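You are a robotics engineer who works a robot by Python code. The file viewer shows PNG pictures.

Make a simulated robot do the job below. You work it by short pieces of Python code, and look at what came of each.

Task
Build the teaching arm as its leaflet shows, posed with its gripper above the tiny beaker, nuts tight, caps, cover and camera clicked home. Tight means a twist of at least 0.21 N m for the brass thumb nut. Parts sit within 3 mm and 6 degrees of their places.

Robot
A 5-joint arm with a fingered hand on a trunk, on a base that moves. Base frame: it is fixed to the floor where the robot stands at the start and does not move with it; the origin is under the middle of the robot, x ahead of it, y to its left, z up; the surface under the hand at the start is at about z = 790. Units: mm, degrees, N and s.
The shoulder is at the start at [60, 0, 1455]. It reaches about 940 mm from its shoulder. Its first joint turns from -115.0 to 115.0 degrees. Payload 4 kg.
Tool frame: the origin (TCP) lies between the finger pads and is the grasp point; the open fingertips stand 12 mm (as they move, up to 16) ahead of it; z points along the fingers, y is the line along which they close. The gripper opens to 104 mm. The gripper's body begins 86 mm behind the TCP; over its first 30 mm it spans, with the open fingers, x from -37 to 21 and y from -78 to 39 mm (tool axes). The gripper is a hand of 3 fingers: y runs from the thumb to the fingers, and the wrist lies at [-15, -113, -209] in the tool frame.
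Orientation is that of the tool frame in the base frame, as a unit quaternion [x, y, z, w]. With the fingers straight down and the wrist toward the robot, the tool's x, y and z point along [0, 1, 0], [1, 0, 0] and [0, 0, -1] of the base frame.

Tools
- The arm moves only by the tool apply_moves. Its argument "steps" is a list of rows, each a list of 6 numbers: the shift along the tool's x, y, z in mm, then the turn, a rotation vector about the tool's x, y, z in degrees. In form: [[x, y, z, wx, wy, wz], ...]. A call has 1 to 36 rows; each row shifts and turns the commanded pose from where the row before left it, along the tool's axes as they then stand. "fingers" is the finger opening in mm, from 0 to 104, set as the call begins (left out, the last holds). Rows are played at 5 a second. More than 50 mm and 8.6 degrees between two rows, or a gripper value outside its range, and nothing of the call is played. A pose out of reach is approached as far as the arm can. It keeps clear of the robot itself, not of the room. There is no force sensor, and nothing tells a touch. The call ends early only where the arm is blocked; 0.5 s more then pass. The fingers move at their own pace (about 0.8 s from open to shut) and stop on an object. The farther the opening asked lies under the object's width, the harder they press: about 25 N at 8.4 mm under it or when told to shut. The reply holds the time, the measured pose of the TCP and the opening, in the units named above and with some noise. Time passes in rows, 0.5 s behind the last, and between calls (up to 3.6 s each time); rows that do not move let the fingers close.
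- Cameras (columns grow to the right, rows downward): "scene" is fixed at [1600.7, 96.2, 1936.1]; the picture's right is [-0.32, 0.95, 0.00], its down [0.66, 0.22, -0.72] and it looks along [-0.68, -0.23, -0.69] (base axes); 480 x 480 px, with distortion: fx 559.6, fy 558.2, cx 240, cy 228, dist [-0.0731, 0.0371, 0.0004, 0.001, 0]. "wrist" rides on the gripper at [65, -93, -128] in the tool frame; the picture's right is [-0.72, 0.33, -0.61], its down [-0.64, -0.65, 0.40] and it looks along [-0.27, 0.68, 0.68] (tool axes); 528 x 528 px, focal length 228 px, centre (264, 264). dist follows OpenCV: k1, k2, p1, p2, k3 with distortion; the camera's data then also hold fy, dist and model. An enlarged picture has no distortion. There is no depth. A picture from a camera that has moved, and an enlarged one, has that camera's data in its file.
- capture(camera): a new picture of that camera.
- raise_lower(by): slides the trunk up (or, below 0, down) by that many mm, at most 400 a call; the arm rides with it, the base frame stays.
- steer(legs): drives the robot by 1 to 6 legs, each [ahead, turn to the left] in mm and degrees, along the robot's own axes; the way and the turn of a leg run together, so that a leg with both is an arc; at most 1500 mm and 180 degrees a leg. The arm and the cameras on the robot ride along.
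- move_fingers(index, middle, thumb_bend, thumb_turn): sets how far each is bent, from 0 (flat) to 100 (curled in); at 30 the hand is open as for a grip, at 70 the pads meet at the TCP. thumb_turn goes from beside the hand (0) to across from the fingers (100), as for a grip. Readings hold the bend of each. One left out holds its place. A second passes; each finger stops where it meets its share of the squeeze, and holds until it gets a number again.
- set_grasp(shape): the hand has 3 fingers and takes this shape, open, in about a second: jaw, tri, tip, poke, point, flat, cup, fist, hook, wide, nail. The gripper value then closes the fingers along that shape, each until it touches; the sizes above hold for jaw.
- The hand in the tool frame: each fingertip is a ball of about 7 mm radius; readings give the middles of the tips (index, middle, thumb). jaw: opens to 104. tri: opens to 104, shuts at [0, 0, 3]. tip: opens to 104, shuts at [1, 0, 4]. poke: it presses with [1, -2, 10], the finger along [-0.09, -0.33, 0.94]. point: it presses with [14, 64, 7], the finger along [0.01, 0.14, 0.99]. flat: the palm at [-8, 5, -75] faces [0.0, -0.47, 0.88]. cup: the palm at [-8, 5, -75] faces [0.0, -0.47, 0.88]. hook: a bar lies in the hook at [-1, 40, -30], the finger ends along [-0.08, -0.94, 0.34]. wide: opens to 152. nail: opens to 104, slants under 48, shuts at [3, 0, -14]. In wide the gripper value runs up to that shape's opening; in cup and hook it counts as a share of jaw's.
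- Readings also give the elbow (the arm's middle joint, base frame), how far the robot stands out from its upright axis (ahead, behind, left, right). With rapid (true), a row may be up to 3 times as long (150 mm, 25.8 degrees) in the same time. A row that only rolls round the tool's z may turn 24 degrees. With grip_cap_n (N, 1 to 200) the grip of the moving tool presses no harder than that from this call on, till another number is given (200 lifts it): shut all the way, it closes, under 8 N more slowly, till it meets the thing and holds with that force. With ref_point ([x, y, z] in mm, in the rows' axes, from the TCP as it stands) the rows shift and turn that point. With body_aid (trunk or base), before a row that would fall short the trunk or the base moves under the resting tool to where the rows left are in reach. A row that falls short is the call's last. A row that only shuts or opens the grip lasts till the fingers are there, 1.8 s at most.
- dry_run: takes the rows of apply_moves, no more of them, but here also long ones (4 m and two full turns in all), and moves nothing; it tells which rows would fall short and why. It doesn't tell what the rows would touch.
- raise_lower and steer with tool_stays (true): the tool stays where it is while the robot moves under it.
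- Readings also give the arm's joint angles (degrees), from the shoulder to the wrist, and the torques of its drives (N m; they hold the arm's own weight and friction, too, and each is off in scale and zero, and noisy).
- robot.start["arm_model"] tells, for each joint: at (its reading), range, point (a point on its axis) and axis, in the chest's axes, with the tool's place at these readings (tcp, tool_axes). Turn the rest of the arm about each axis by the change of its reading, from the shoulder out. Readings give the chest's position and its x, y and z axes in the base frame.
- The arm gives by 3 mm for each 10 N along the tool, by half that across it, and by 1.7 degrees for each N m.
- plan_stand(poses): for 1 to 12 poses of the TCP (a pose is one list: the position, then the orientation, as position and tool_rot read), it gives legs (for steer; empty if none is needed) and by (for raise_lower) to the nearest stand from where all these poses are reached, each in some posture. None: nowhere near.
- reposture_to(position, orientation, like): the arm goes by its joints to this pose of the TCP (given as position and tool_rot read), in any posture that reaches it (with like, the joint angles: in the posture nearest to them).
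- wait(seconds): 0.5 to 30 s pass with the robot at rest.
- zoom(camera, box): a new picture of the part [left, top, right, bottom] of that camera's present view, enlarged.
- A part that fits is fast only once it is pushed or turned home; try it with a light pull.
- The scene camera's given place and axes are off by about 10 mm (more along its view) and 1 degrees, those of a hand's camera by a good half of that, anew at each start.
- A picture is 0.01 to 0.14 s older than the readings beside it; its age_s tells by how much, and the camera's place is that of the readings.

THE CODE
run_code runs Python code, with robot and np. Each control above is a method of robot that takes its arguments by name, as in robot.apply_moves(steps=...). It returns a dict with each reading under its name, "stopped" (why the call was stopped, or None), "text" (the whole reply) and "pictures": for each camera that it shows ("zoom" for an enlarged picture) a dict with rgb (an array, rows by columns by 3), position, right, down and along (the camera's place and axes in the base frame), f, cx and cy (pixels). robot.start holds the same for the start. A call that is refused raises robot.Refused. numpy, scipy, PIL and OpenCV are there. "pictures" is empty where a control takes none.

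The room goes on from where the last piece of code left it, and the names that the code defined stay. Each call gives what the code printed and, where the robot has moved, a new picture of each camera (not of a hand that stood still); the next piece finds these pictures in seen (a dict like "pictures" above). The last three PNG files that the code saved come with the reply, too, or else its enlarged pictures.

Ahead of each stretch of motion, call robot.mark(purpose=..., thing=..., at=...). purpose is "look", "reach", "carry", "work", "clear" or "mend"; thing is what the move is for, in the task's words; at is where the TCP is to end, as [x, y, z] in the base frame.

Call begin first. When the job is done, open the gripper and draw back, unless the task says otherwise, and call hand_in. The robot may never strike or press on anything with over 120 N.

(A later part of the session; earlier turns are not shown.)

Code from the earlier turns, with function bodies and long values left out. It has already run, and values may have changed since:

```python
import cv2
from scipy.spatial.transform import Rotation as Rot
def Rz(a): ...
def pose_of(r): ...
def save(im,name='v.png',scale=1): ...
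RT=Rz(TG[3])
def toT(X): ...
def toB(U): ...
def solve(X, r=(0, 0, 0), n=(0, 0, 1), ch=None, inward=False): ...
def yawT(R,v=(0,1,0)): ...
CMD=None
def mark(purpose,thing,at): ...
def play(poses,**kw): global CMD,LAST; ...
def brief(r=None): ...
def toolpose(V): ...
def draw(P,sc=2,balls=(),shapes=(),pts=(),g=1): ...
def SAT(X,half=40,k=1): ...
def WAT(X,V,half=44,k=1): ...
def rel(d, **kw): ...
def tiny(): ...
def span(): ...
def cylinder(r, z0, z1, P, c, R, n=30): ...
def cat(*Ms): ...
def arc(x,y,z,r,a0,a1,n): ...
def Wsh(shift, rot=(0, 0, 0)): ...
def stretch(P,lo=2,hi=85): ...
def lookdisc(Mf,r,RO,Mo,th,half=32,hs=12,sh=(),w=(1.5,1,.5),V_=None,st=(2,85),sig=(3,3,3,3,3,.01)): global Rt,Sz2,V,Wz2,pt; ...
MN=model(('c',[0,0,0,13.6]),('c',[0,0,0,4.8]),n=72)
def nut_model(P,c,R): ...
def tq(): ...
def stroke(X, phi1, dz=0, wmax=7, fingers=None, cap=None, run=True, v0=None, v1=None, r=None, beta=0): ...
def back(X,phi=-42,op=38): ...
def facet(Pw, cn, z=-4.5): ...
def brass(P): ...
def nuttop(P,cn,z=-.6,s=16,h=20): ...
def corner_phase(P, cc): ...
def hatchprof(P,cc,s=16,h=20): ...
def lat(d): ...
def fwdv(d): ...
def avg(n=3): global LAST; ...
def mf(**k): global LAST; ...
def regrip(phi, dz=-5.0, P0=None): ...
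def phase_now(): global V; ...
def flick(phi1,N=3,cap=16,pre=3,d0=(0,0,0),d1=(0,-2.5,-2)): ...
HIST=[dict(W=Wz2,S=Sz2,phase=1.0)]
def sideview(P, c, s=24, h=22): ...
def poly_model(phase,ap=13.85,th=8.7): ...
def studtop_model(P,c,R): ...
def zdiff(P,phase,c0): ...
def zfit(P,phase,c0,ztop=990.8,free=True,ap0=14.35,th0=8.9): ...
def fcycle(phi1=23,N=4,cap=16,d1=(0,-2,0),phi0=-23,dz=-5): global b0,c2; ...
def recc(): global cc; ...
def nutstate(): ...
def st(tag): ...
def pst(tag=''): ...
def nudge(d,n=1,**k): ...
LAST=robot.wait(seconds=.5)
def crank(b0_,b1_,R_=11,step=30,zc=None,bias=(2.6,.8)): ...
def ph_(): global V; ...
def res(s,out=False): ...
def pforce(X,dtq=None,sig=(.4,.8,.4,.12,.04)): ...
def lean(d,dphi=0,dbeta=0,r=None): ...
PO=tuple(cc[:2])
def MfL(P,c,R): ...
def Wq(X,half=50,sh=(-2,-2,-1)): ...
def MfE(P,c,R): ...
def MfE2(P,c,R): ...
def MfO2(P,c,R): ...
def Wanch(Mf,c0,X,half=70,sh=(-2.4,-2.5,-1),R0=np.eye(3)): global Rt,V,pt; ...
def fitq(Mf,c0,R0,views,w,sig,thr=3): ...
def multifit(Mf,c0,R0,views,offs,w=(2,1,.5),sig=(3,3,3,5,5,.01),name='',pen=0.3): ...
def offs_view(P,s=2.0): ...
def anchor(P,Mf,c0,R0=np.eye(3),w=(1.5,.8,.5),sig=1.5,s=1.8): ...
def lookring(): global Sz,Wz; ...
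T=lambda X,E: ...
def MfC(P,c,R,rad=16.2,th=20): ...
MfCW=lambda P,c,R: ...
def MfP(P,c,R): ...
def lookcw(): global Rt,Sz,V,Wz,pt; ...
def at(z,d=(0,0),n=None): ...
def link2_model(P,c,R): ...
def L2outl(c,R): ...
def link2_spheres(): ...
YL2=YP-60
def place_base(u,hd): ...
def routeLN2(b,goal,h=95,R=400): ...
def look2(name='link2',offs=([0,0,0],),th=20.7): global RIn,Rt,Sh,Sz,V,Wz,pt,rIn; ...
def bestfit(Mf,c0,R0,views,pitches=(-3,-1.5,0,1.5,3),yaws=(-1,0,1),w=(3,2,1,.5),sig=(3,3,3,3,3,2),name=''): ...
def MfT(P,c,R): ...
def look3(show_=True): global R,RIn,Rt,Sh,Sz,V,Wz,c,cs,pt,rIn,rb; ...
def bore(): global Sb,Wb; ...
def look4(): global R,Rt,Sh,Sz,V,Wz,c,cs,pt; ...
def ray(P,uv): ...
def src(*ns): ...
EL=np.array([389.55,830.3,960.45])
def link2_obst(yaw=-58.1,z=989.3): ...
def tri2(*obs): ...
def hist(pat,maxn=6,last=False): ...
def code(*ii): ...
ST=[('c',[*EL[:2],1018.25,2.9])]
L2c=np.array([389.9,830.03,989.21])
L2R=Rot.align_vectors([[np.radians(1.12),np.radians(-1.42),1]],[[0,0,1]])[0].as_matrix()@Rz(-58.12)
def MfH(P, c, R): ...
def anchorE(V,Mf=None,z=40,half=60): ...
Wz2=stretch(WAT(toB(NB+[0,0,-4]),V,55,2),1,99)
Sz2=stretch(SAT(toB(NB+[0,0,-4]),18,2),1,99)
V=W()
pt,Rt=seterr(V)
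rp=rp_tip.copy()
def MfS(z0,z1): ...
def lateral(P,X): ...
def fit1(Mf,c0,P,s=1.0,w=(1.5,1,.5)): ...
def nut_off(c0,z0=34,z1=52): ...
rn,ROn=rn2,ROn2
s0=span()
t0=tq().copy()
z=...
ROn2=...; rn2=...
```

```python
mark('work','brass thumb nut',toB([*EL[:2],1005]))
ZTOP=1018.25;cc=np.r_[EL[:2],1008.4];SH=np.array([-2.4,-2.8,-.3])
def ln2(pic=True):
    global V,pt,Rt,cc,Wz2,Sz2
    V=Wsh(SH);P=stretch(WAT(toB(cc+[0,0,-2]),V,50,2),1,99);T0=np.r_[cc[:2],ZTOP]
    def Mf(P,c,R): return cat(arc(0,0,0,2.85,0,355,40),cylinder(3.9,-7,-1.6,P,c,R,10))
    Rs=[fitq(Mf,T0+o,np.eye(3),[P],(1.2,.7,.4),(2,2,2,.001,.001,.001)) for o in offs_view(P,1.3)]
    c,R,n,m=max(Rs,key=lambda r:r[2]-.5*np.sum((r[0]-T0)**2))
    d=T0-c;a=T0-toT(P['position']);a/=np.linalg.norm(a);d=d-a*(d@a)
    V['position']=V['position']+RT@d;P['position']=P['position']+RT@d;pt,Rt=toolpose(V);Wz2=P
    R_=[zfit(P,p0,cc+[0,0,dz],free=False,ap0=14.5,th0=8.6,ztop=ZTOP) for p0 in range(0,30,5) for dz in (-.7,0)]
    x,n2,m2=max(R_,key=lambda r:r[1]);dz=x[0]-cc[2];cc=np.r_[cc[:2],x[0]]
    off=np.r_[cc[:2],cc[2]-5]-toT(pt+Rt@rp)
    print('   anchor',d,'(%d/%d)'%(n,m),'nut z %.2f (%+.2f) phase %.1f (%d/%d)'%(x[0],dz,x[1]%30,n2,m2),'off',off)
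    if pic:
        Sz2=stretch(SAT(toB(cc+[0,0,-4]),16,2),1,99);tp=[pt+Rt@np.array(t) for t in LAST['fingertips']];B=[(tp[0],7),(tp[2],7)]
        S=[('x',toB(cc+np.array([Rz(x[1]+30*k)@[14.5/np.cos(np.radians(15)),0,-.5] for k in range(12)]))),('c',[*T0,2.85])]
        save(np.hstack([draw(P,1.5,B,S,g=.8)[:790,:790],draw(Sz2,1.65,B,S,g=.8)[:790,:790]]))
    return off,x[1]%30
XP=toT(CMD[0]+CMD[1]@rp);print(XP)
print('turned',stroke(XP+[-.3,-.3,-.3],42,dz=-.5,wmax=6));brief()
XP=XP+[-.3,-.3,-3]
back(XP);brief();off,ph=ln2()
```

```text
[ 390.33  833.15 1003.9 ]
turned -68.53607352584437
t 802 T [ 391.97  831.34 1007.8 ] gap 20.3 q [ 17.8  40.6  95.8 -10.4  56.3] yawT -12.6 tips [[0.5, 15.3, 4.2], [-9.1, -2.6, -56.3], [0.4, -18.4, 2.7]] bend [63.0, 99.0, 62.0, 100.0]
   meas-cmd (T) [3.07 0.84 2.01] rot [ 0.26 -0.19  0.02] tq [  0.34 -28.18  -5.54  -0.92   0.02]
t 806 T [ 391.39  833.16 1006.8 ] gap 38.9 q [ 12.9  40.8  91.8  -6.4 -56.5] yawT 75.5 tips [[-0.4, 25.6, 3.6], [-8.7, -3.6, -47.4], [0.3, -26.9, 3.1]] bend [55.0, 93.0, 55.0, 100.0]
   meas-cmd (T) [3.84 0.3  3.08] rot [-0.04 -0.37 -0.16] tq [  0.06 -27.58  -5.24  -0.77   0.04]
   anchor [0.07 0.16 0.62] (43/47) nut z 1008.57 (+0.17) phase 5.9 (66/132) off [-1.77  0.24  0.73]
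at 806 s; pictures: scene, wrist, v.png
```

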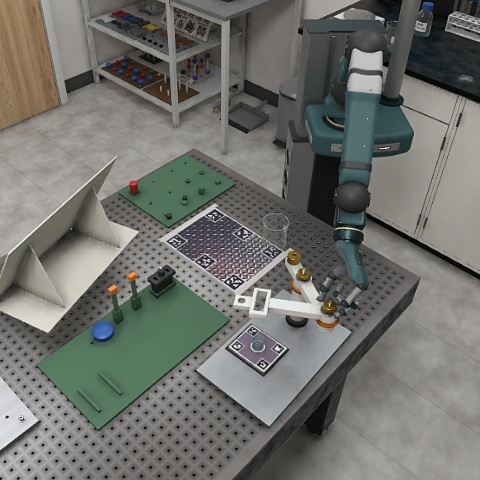

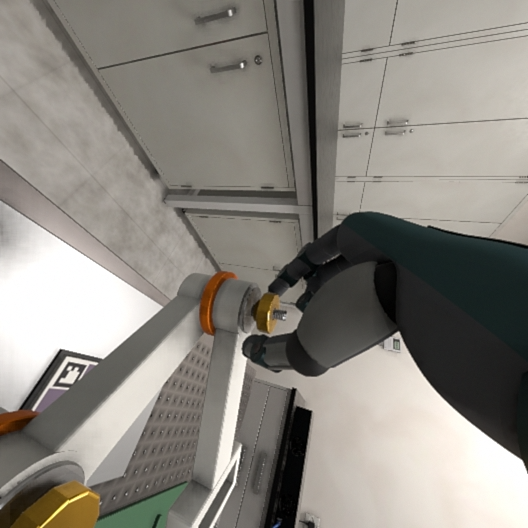

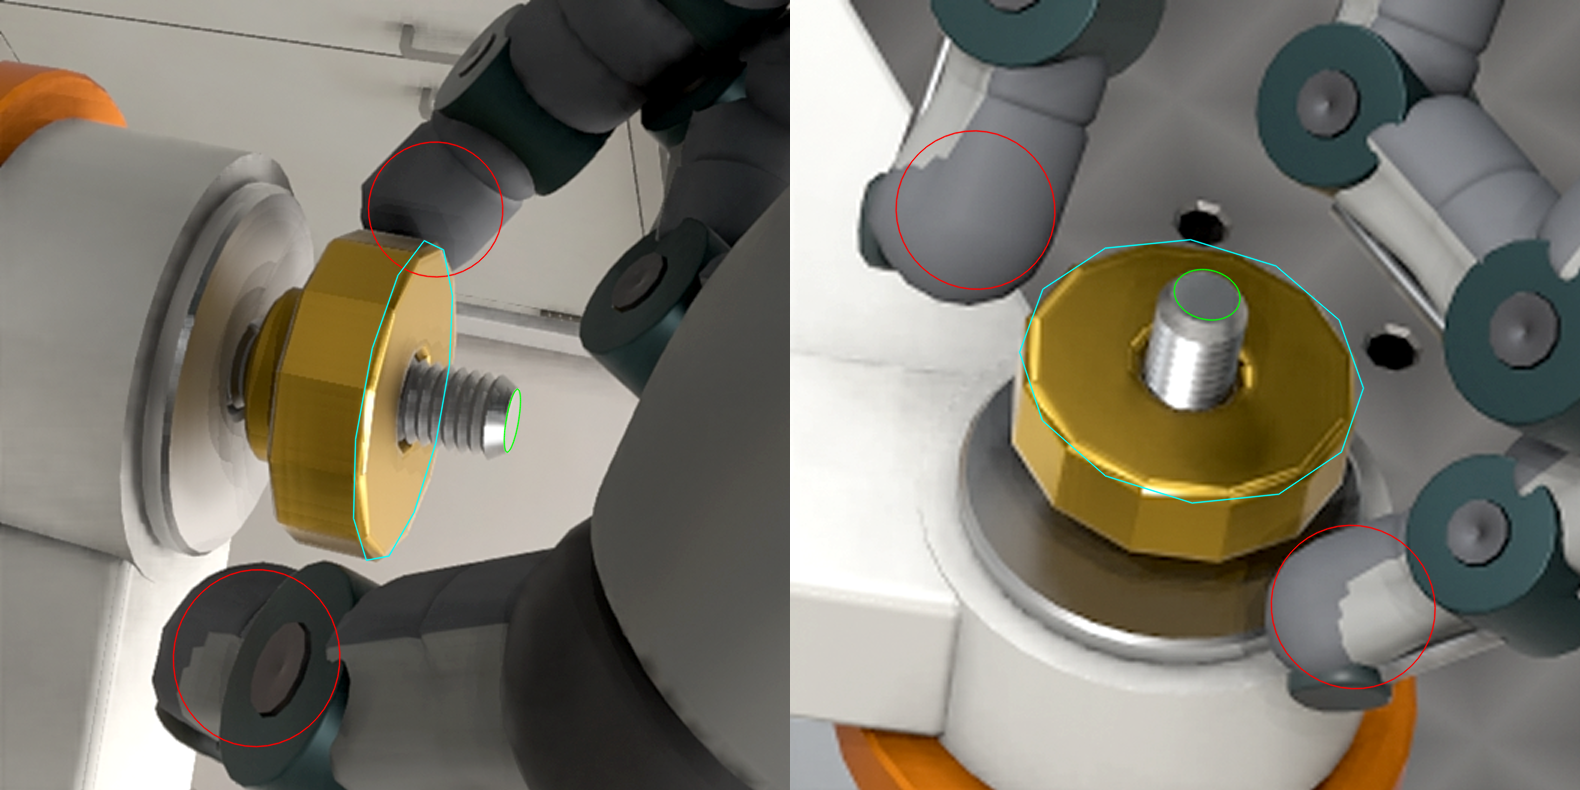

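```python
def cyc2(off,cap=12,phi=42,phib=-42,gain=.7,pic=False,wmax=7.5):
    global CMD
    n0=CMD[1].T@[0,0,-1.];X=toT(CMD[0]+CMD[1]@rp)+gain*np.clip(off,-2.5,2.5);p1=solve(toB(X),rp,n0);old=CMD;CMD=p1
    ps=stroke(X+[-.3,.3,-.3],phi,dz=-.3,wmax=wmax,run=False);CMD=old;y0=yawT(p1[1])
    play([CMD,p1]+ps,fingers=0,grip_cap_n=cap)
    print('turned %.0f span %.1f'%(yawT(CMD[1])-y0,span()),'tq',tq(),'tips',LAST['fingertips'][0],LAST['fingertips'][2])
    back(X+[0,0,-.3],phi=phib);o,ph=ln2(pic);print('      facet %.1f'%facet(Wz2,cc));return o
print('facet',facet(Wz2,cc))
for i in range(3): off=cyc2(off,pic=i==2)
```

```text
facet 19.061542256898285
turned -88 span 37.9 tq [  0.07 -27.62  -4.7   -0.62  -0.08] tips [0.0, 18.8, 4.0] [0.1, -19.1, 2.5]
   anchor [ 0.33 -0.35  0.99] (44/52) nut z 1008.18 (-0.39) phase 20.6 (82/127) off [ 0.82  1.27 -0.49]
      facet 20.8
turned -88 span 38.2 tq [  0.02 -29.08  -6.4   -1.22   0.03] tips [0.2, 18.5, 3.7] [0.0, -19.7, 2.4]
   anchor [ 0.01 -0.19 -0.27] (42/48) nut z 1007.97 (-0.21) phase 23.7 (75/128) off [-0.17 -0.6   0.3 ]
      facet 23.7
turned -88 span 38.7 tq [ -0.53 -29.68  -5.21  -0.95  -0.04] tips [0.2, 18.0, 4.1] [-0.3, -20.7, 3.3]
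   anchor [ 0.44 -1.68 -0.7 ] (44/46) nut z 1007.61 (-0.36) phase 22.3 (79/127) off [ 0.01  0.35 -0.19]
      facet 22.5
at 835 s; pictures: scene, wrist, v.png
```

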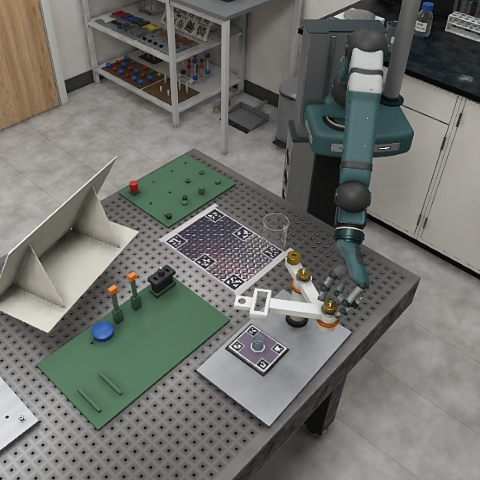

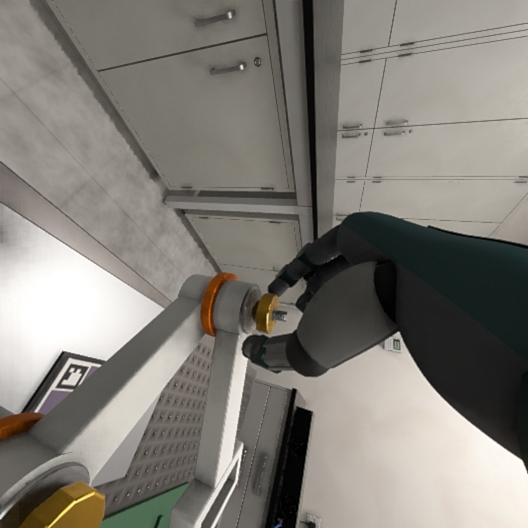

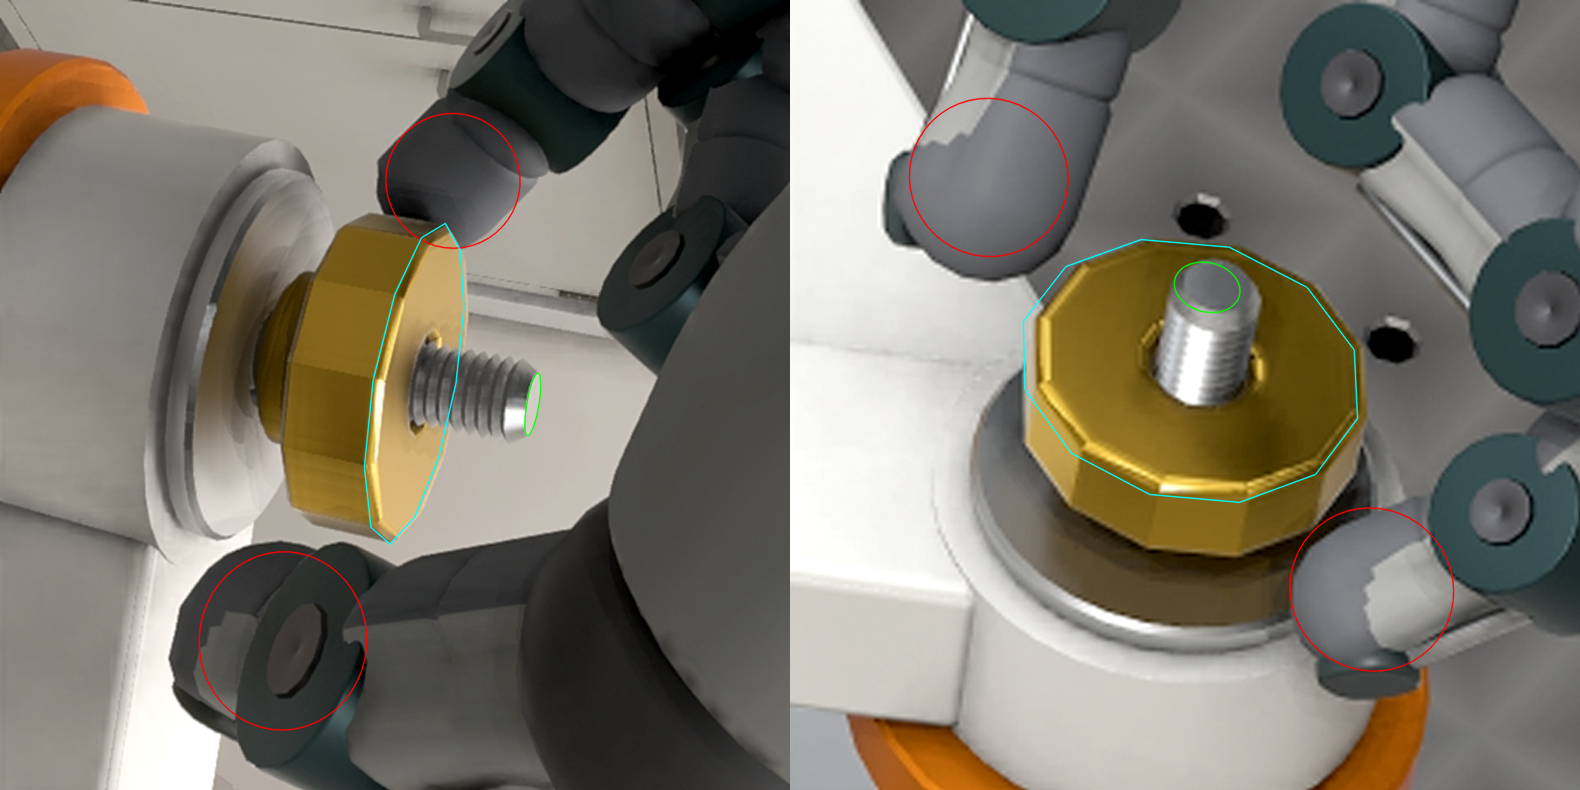

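```python
cc[:2]+=[-.45,.3]
for i in range(4):
    z0=cc[2];off=cyc2(off,pic=i==3)
    if cc[2]-z0>-.12: ln2();break
```

```text
turned -88 span 37.2 tq [ -1.09 -29.11  -5.81  -1.13   0.  ] tips [0.5, 17.6, 4.0] [-0.1, -19.6, 2.2]
   anchor [ 0.3  -0.73  0.19] (44/50) nut z 1007.25 (-0.36) phase 20.3 (88/126) off [-1.   -0.64 -0.76]
      facet 19.5
turned -88 span 37.4 tq [ -0.33 -27.31  -5.    -0.68  -0.04] tips [-0.7, 17.6, 4.0] [-0.6, -19.8, 3.3]
   anchor [ 0.45 -1.25  0.06] (45/49) nut z 1006.86 (-0.40) phase 22.7 (77/127) off [ 0.36  0.2  -1.01]
      facet 23.0
turned -88 span 39.1 tq [ -0.41 -29.26  -6.73  -1.12   0.06] tips [0.7, 18.8, 3.6] [-0.8, -20.3, 2.6]
   anchor [ 0.89 -2.74 -0.26] (40/48) nut z 1006.52 (-0.33) phase 20.6 (80/124) off [ 0.12  0.54 -0.33]
      facet 20.6
turned -88 span 35.9 tq [ -1.27 -27.96  -6.33  -1.04   0.06] tips [1.0, 16.3, 3.9] [-0.4, -19.6, 3.9]
   anchor [ 0.91 -3.29 -1.02] (31/36) nut z 1006.19 (-0.33) phase 11.9 (58/116) off [ 0.56  0.29 -0.22]
      facet 17.2
at 872 s; pictures: scene, wrist, v.png
```

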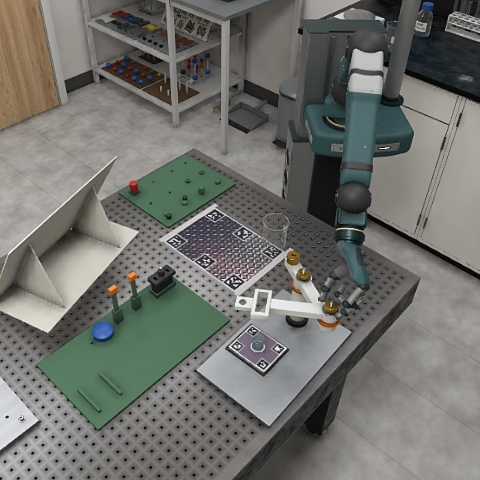

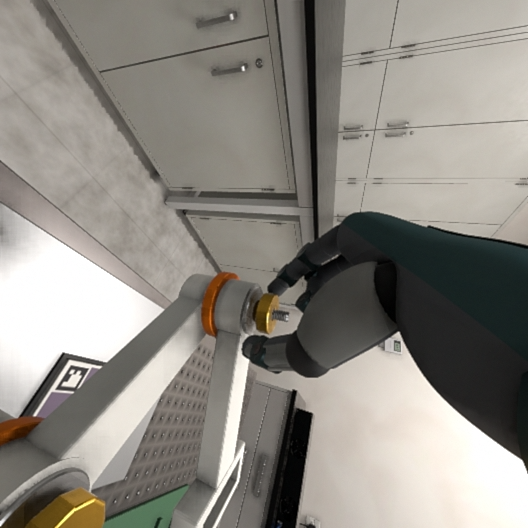

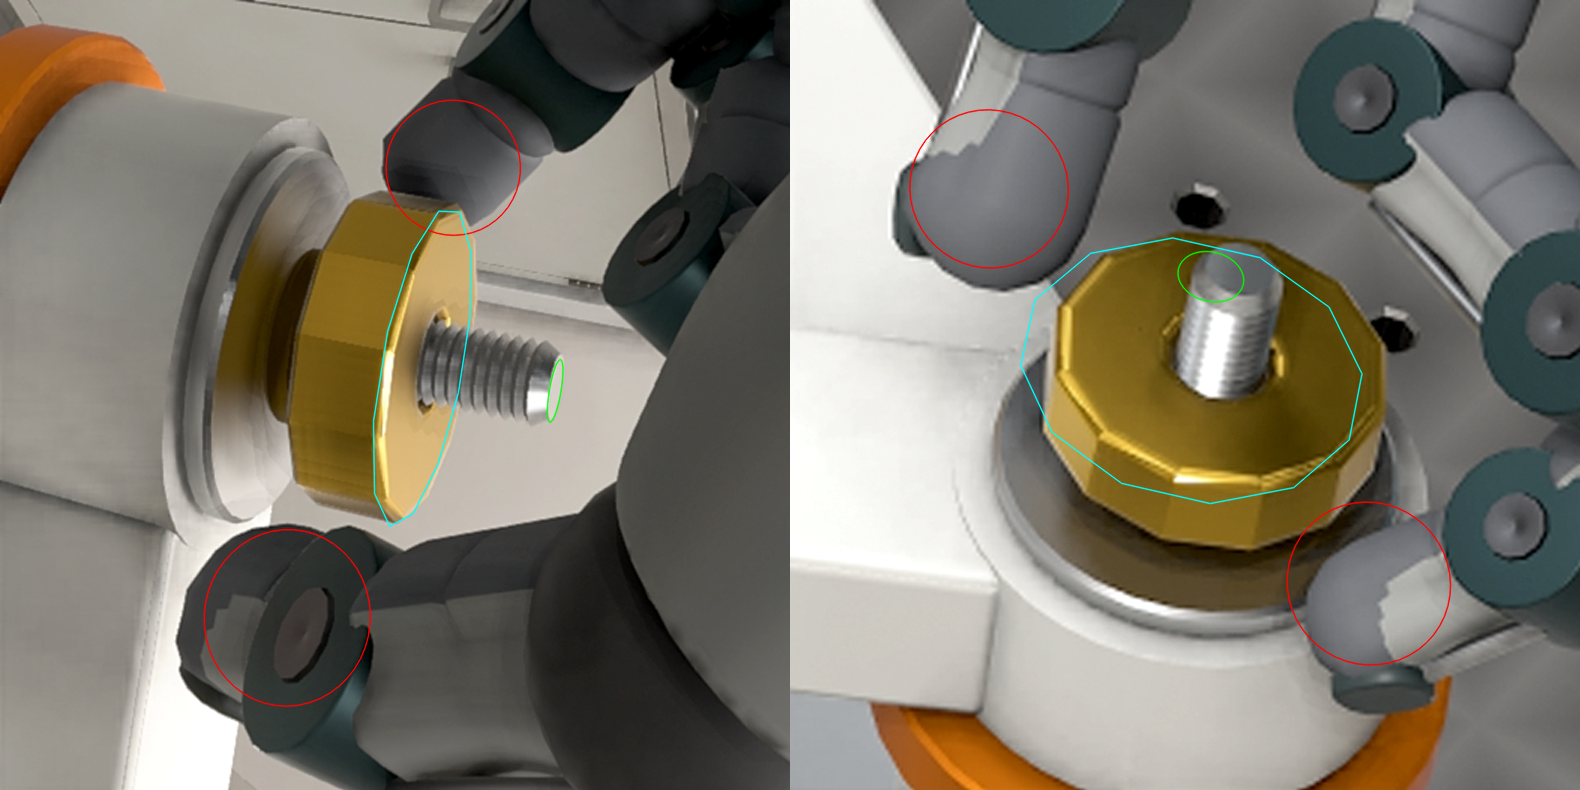

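```python
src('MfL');hist(r'YP\s*=',2,last=True)
Sa=SAT(toB([400,740,900]),90,1);save(draw(Sa,2.4,(),L2outl(L2c,L2R)+[('c',[*PO,990.8,2.9]),('c',[468.5,705.8,849,14]),('c',[301.1,665.6,979.5,15.5])],g=1))
```

```text
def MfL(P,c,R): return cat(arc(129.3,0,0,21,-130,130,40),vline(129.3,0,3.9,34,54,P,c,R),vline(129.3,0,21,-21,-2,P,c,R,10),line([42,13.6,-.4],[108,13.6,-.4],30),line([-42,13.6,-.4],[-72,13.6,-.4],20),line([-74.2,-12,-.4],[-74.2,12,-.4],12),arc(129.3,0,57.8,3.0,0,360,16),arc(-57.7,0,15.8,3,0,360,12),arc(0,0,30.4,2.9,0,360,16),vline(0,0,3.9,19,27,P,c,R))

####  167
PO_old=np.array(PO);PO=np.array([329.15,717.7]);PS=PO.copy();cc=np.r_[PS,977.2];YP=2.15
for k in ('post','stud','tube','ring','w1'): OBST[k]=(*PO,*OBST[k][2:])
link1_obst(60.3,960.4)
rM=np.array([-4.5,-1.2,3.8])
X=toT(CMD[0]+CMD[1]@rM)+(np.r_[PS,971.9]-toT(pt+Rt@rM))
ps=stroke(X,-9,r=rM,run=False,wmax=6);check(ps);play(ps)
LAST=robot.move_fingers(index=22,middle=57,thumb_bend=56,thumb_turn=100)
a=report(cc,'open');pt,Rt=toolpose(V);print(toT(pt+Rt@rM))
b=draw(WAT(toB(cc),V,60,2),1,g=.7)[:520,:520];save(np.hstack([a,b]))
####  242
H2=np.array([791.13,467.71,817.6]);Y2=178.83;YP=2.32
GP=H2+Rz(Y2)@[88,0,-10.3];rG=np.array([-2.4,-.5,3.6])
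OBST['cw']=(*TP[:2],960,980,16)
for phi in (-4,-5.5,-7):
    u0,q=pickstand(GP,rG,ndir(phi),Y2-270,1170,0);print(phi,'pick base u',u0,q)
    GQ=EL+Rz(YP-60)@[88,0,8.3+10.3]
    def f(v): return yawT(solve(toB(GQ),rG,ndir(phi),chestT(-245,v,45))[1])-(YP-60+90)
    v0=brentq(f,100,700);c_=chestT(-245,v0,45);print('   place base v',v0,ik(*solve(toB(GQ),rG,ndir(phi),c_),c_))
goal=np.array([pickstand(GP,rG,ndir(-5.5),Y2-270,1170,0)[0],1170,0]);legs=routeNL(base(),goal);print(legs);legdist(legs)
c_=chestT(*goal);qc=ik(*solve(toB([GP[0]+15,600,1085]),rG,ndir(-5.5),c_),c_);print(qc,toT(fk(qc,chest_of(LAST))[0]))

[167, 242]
at 872 s; pictures: v.png
```

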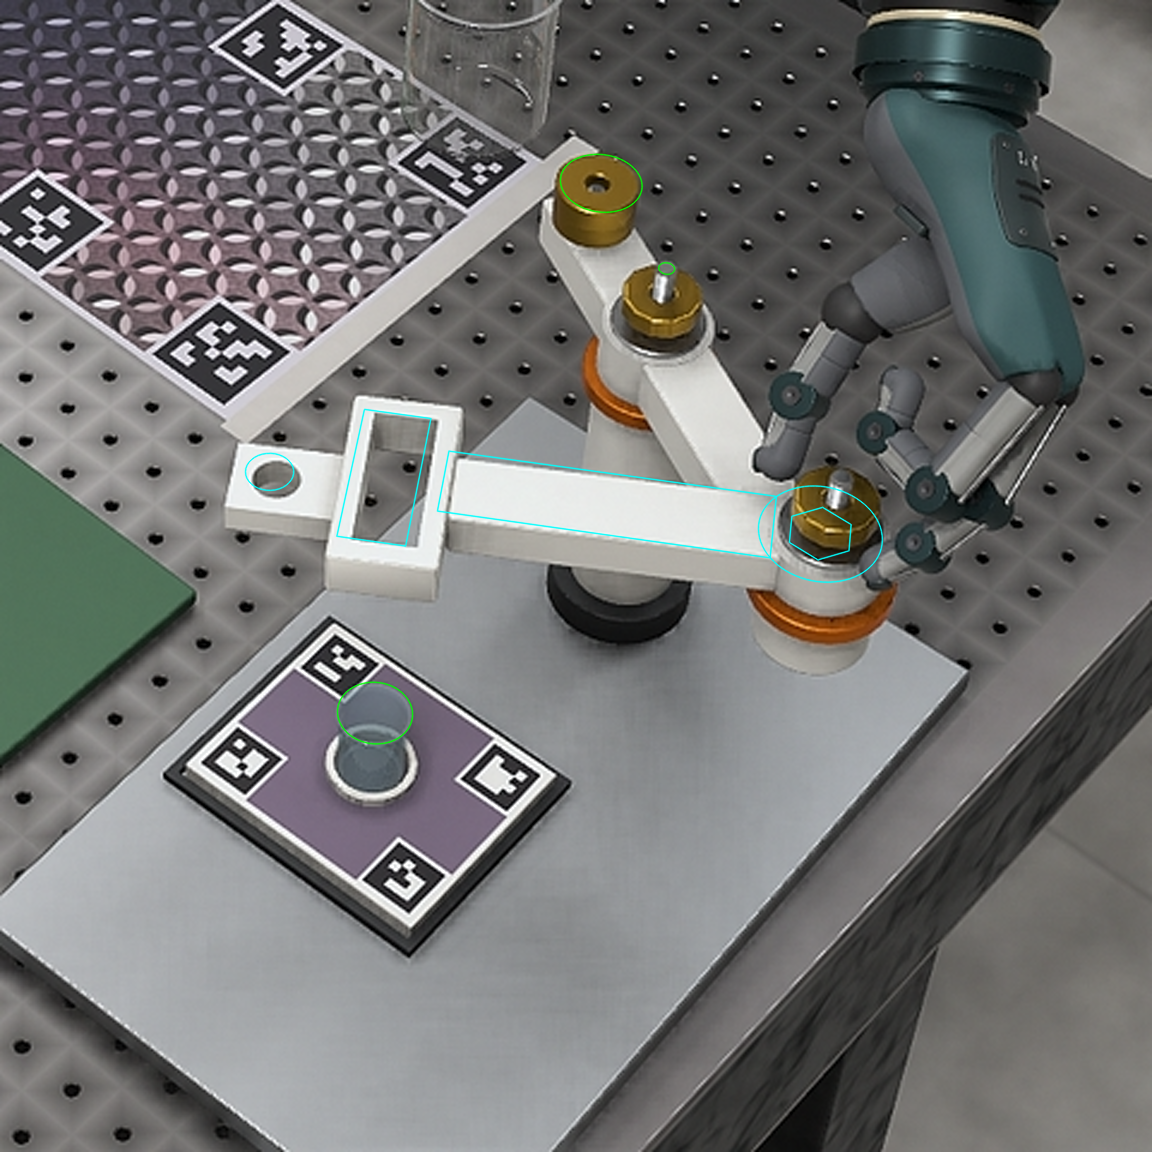

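```python
def elbow_scene(c0=None):
    c0=cc[:2] if c0 is None else c0
    P=stretch(SAT(toB([*c0,1010]),14,2),1,99)
    def Mf(P,c,R): return cat(arc(0,0,0,2.85,0,355,40),cylinder(3.9,-8,-1.8,P,c,R,10))
    d=np.array([-.88,.47,0]);T0=np.r_[c0,ZTOP]
    Rs=[fitq(Mf,T0+k*d,np.eye(3),[P],(1.0,.7,.4),(2,2,.001,.001,.001,.001)) for k in np.arange(-4,4.1,1)]
    c,R,n,m=max(Rs,key=lambda r:r[2]);o=toT(P['position']);c=o+(c-o)*(ZTOP-o[2])/(c[2]-o[2])
    print('elbow',c,n,m,'link1 yaw %.2f len %.1f'%(np.degrees(np.arctan2(*(c[:2]-PO)[::-1])),np.linalg.norm(c[:2]-PO)));return c,P
ce,Pe=elbow_scene();print(PO)
N1=np.r_[PO,976.9];P1=stretch(SAT(toB(N1+[0,0,-4]),14,2),1,99)
print('nut1 phase',corner_phase(P1,N1),facet(P1,N1),[(round(float(h['z']),2),round(float(h['phase'])%30,1)) for h in HIST[-6:]])
print([zfit(P1,p0,N1,free=False,ap0=14.5,th0=8.6,ztop=990.8) for p0 in range(0,30,6)])
save(np.hstack([draw(Pe,1.65,(),[('c',[*ce,2.85])],g=.8)[:790,:790],cv2.resize(nuttop(P1,N1),(790,790))]))
```

```text
elbow [ 386.62  831.97 1018.25] 55 56 link1 yaw 63.33 len 129.1
(np.float64(328.7), np.float64(716.65))
nut1 phase 24.0 22.893664806924928 [(976.58, 21.5), (976.65, 14.8), (976.61, 2.4), (976.6, 1.9), (976.66, 22.3), (976.59, 23.4)]
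[(array([976.66,  -7.05,  14.5 ,   8.6 ,   0.01]), 71, 110), (array([976.46,   4.44,  14.5 ,   8.6 ,   0.06]), 30, 81), (array([976.52,  21.17,  14.5 ,   8.6 ,  -0.01]), 63, 116), (array([976.61,  22.94,  14.5 ,   8.6 ,   0.04]), 103, 148), (array([976.63,  22.89,  14.5 ,   8.6 ,   0.04]), 88, 129)]
at 872 s; pictures: v.png
```

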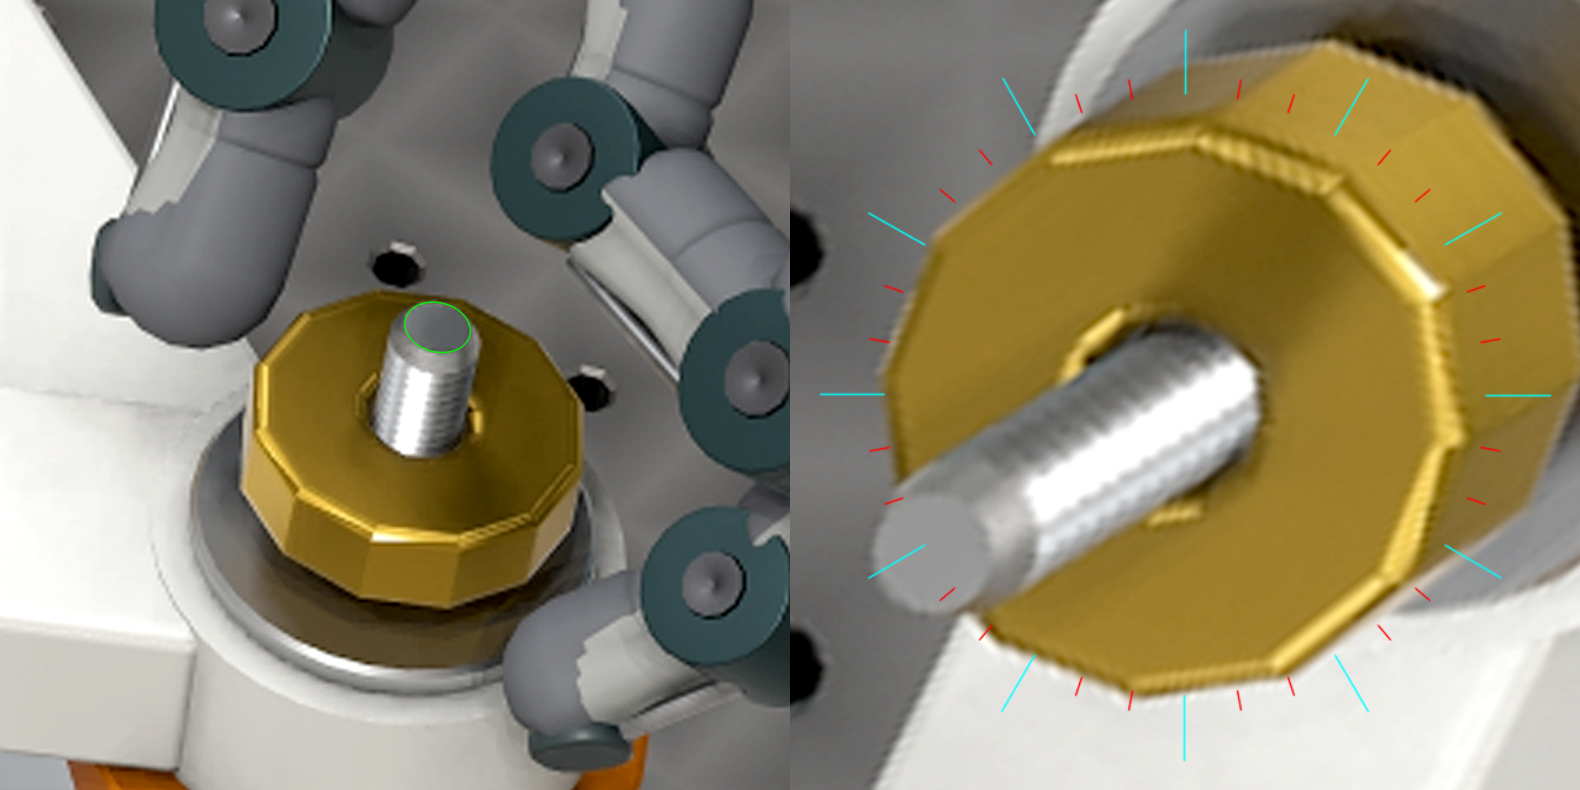

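```python
EI=np.array(PO)+129.1*Rz(62.32)[:2,0];print('ideal elbow',EI)
def cyc3(cap=12,phi=42,phib=-42,pic=False,wmax=7.5,bias=1.0):
    global CMD,off
    d=np.r_[EI-cc[:2],0];d=d*min(1,bias/(np.linalg.norm(d)+1e-6))
    n0=CMD[1].T@[0,0,-1.];X=toT(CMD[0]+CMD[1]@rp)+.7*np.clip(off,-2.5,2.5);p1=solve(toB(X),rp,n0);old=CMD;CMD=p1
    ps=stroke(X+d+[0,0,-.3],phi,dz=-.3,wmax=wmax,run=False);CMD=old;y0=yawT(p1[1])
    play([CMD,p1]+ps,fingers=0,grip_cap_n=cap)
    print('turned %.0f span %.1f'%(yawT(CMD[1])-y0,span()),'tq',tq(),'tips',LAST['fingertips'][0],LAST['fingertips'][2])
    back(X+.5*d+[0,0,-.3],phi=phib);look5(pic)
def look5(pic=True):
    global off,ph,ce
    ce,Pe=elbow_scene();cc[:2]=ce[:2];off,ph=ln2(pic)
    R_=[zfit(Pe,p0,cc,free=False,ap0=14.5,th0=8.6,ztop=ZTOP) for p0 in range(0,30,5)];x,n,m=max(R_,key=lambda r:r[1])
    print('      facet %.1f'%facet(Wz2,cc),'scene z %.2f phase %.1f (%d/%d)'%(x[0],x[1]%30,n,m))
look5(False)
cyc3(pic=False);cyc3(pic=True)
```

```text
ideal elbow [388.67 830.98]
elbow [ 386.62  831.97 1018.25] 56 57 link1 yaw 63.33 len 129.1
   anchor [ 0.58 -0.72  1.56] (37/47) nut z 1006.04 (-0.16) phase 18.2 (42/68) off [-1.6  -0.91 -2.97]
      facet 16.8 scene z 1006.38 phase 19.8 (86/124)
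turned -88 span 38.2 tq [ -1.69 -30.13  -7.3   -1.81   0.24] tips [1.1, 19.5, 2.6] [-2.4, -18.7, 2.7]
elbow [ 386.67  832.06 1018.25] 54 57 link1 yaw 63.33 len 129.1
   anchor [ 0.46 -1.41 -0.27] (37/42) nut z 1005.98 (-0.06) phase 8.0 (87/160) off [0.25 1.06 1.68]
      facet 9.2 scene z 1006.14 phase 7.6 (95/137)
turned -88 span 36.4 tq [ -0.67 -28.88  -7.08  -1.27   0.11] tips [0.3, 18.2, 3.3] [-0.4, -18.2, 2.6]
elbow [ 387.63  831.59 1018.25] 51 56 link1 yaw 62.86 len 129.2
   anchor [ 0.07 -0.5  -0.55] (44/51) nut z 1005.79 (-0.19) phase 28.7 (99/147) off [-0.5  -0.27  0.15]
      facet 29.8 scene z 1005.92 phase 27.8 (85/101)
at 890 s; pictures: scene, wrist, v.png
```

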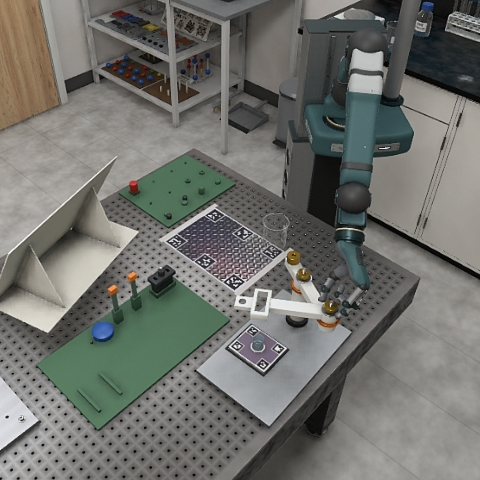

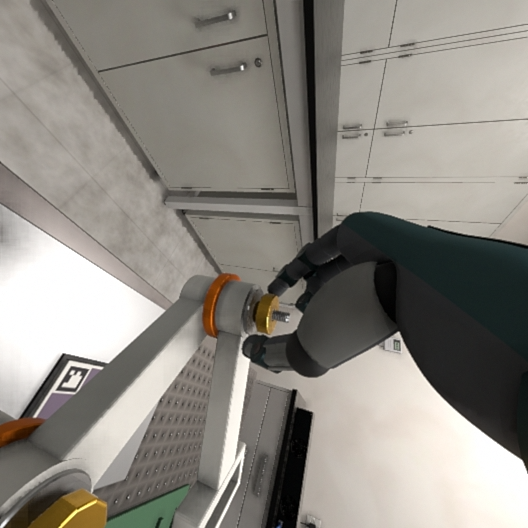

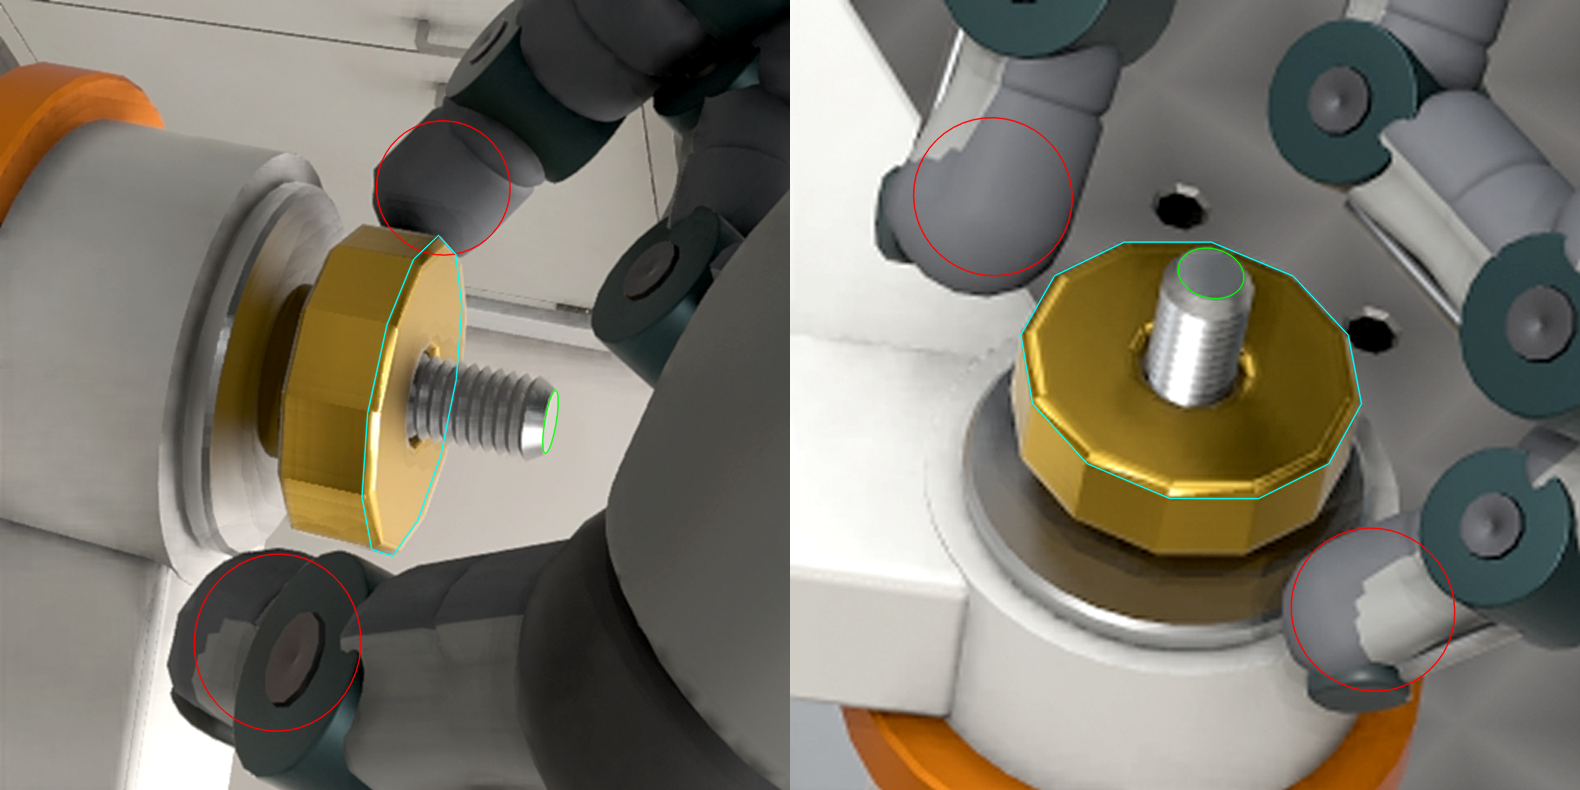

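```python
def link2_scene(pic=False):
    global L2c,L2R
    c0=np.r_[cc[:2],989.1];Sz=SAT(toB(c0+Rz(YL2)@[95,0,-8]),62,2)
    def Mf(P,c,R):
        X,Tn=link2_model(P,c,R);k=np.hypot(X[:,0],X[:,1])>24;return X[k],Tn[k]
    best=None
    for p in(-2,-1,0):
        for y in(-2,-1,0,1,2):
            r=fitq(Mf,c0,Rz(YL2+y)@Rot.from_euler('y',-p,degrees=True).as_matrix(),[Sz],(2,1,.5),(.3,.3,.3,2,2,2))
            if np.linalg.norm(r[0]-c0)<1.5 and (best is None or r[2]>best[2]): best=r
    c,R,n,m=best;L2c,L2R=c,R
    print('link2',c,'yaw %.2f pitch %.2f roll %.2f'%(np.degrees(np.arctan2(R[1,0],R[0,0])),np.degrees(R[2,0]),np.degrees(R[2,1])),n,m,'slot',c+R@[150.5,0,0])
    if pic: save(draw(Sz,2,(),L2outl(c,R),g=1),'a.png')
link2_scene()
cyc3(cap=14,pic=True);link2_scene(True)
```

```text
link2 [387.57 831.75 990.55] yaw -56.78 pitch -0.93 roll 0.02 89 123 slot [470.01 705.86 988.1 ]
turned -88 span 37.3 tq [ -0.75 -28.79  -5.74  -1.09   0.05] tips [1.3, 17.4, 4.3] [1.1, -19.9, 3.0]
elbow [ 387.53  831.73 1018.25] 49 53 link1 yaw 62.93 len 129.2
   anchor [ 0.05 -0.47 -0.58] (40/44) nut z 1005.47 (-0.31) phase 1.2 (100/147) off [-0.71  0.21  0.23]
      facet 2.1 scene z 1005.65 phase 0.4 (84/139)
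link2 [388.09 832.47 989.01] yaw -56.94 pitch 0.09 roll 3.39 94 145 slot [470.19 706.34 989.23]
at 900 s; pictures: scene, wrist, v.png, a.png
```

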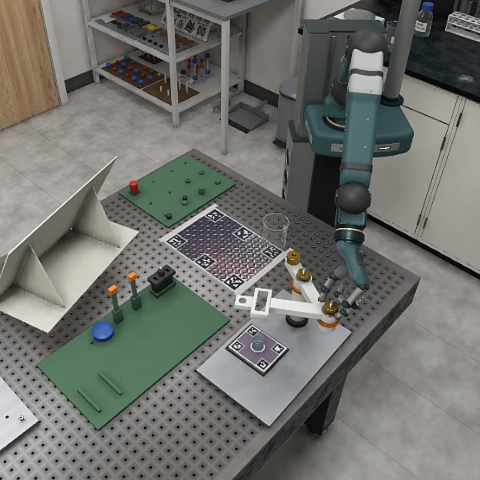

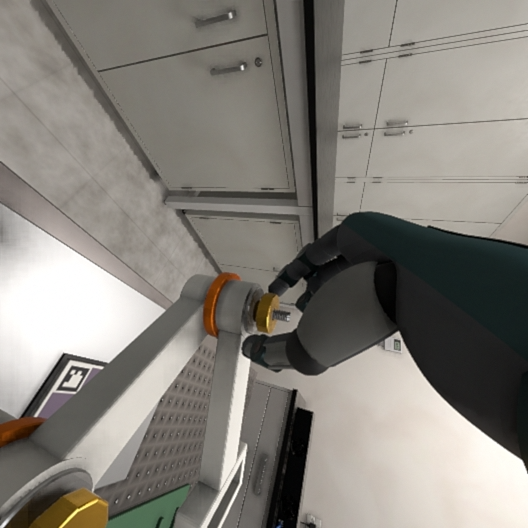

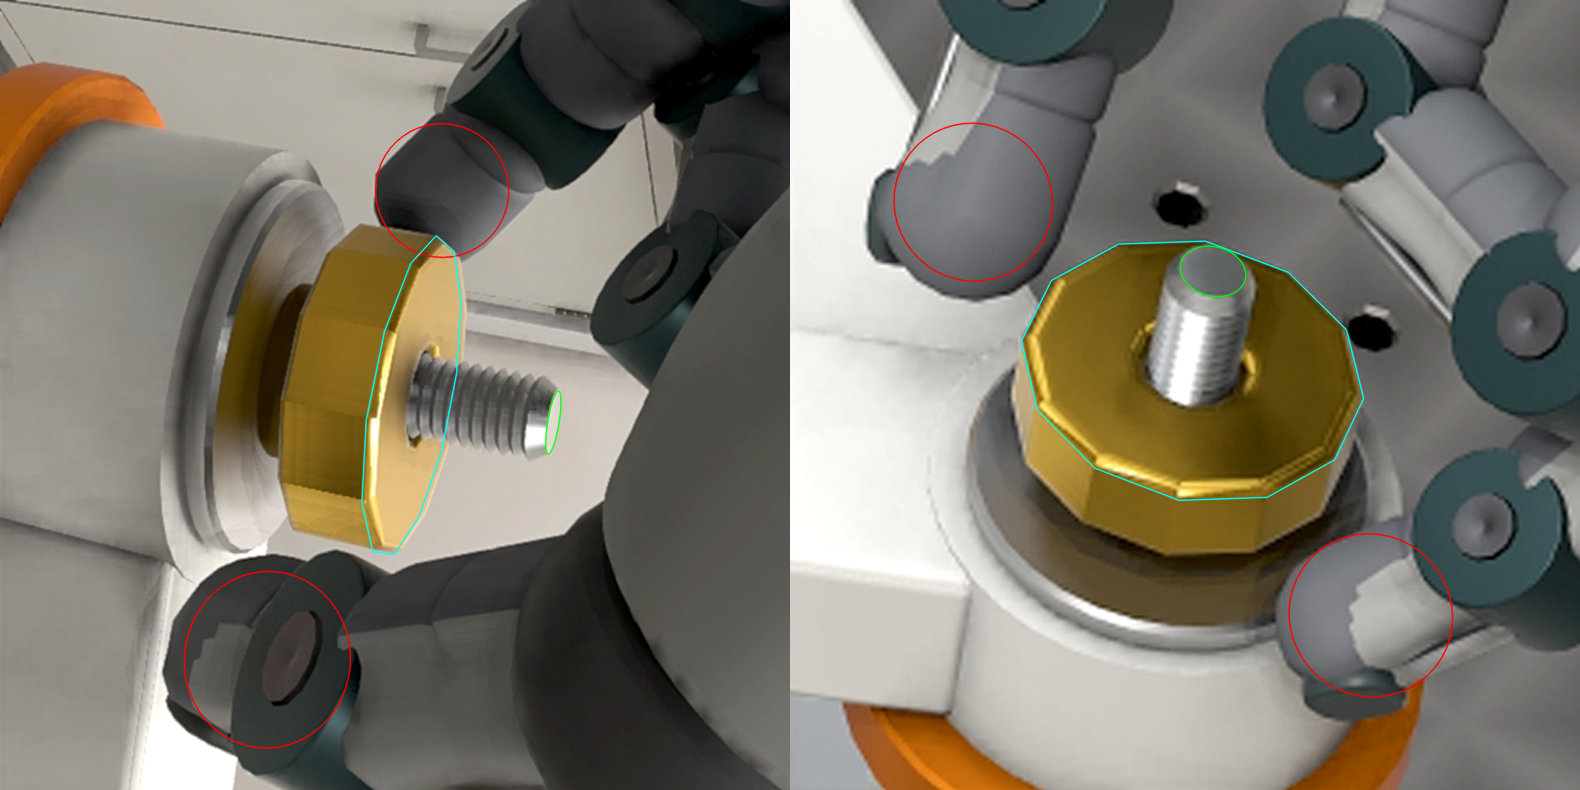

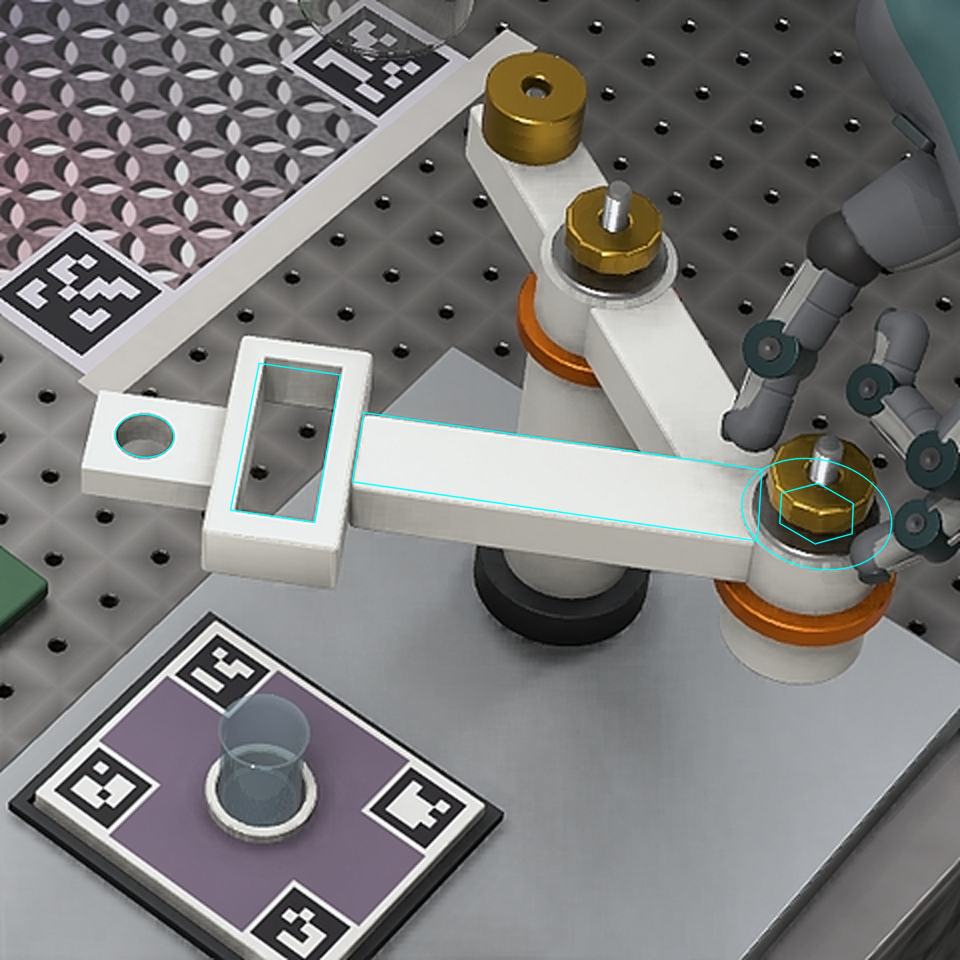

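```python
cyc3(cap=14,pic=True);link2_scene()
```

```text
turned -88 span 36.7 tq [ -1.03 -28.47  -6.09  -0.94  -0.05] tips [-0.1, 17.0, 3.7] [-0.6, -19.7, 3.6]
elbow [ 387.08  831.79 1018.25] 52 55 link1 yaw 63.11 len 129.1
   anchor [ 0.14 -0.52 -0.25] (42/46) nut z 1005.15 (-0.32) phase 3.6 (98/138) off [ 0.06  0.96 -0.41]
      facet 5.2 scene z 1005.26 phase 3.1 (79/123)
link2 [386.43 831.85 989.27] yaw -56.81 pitch 0.71 roll 0.12 77 122 slot [468.81 705.91 991.12]
at 909 s; pictures: scene, wrist, v.png
```

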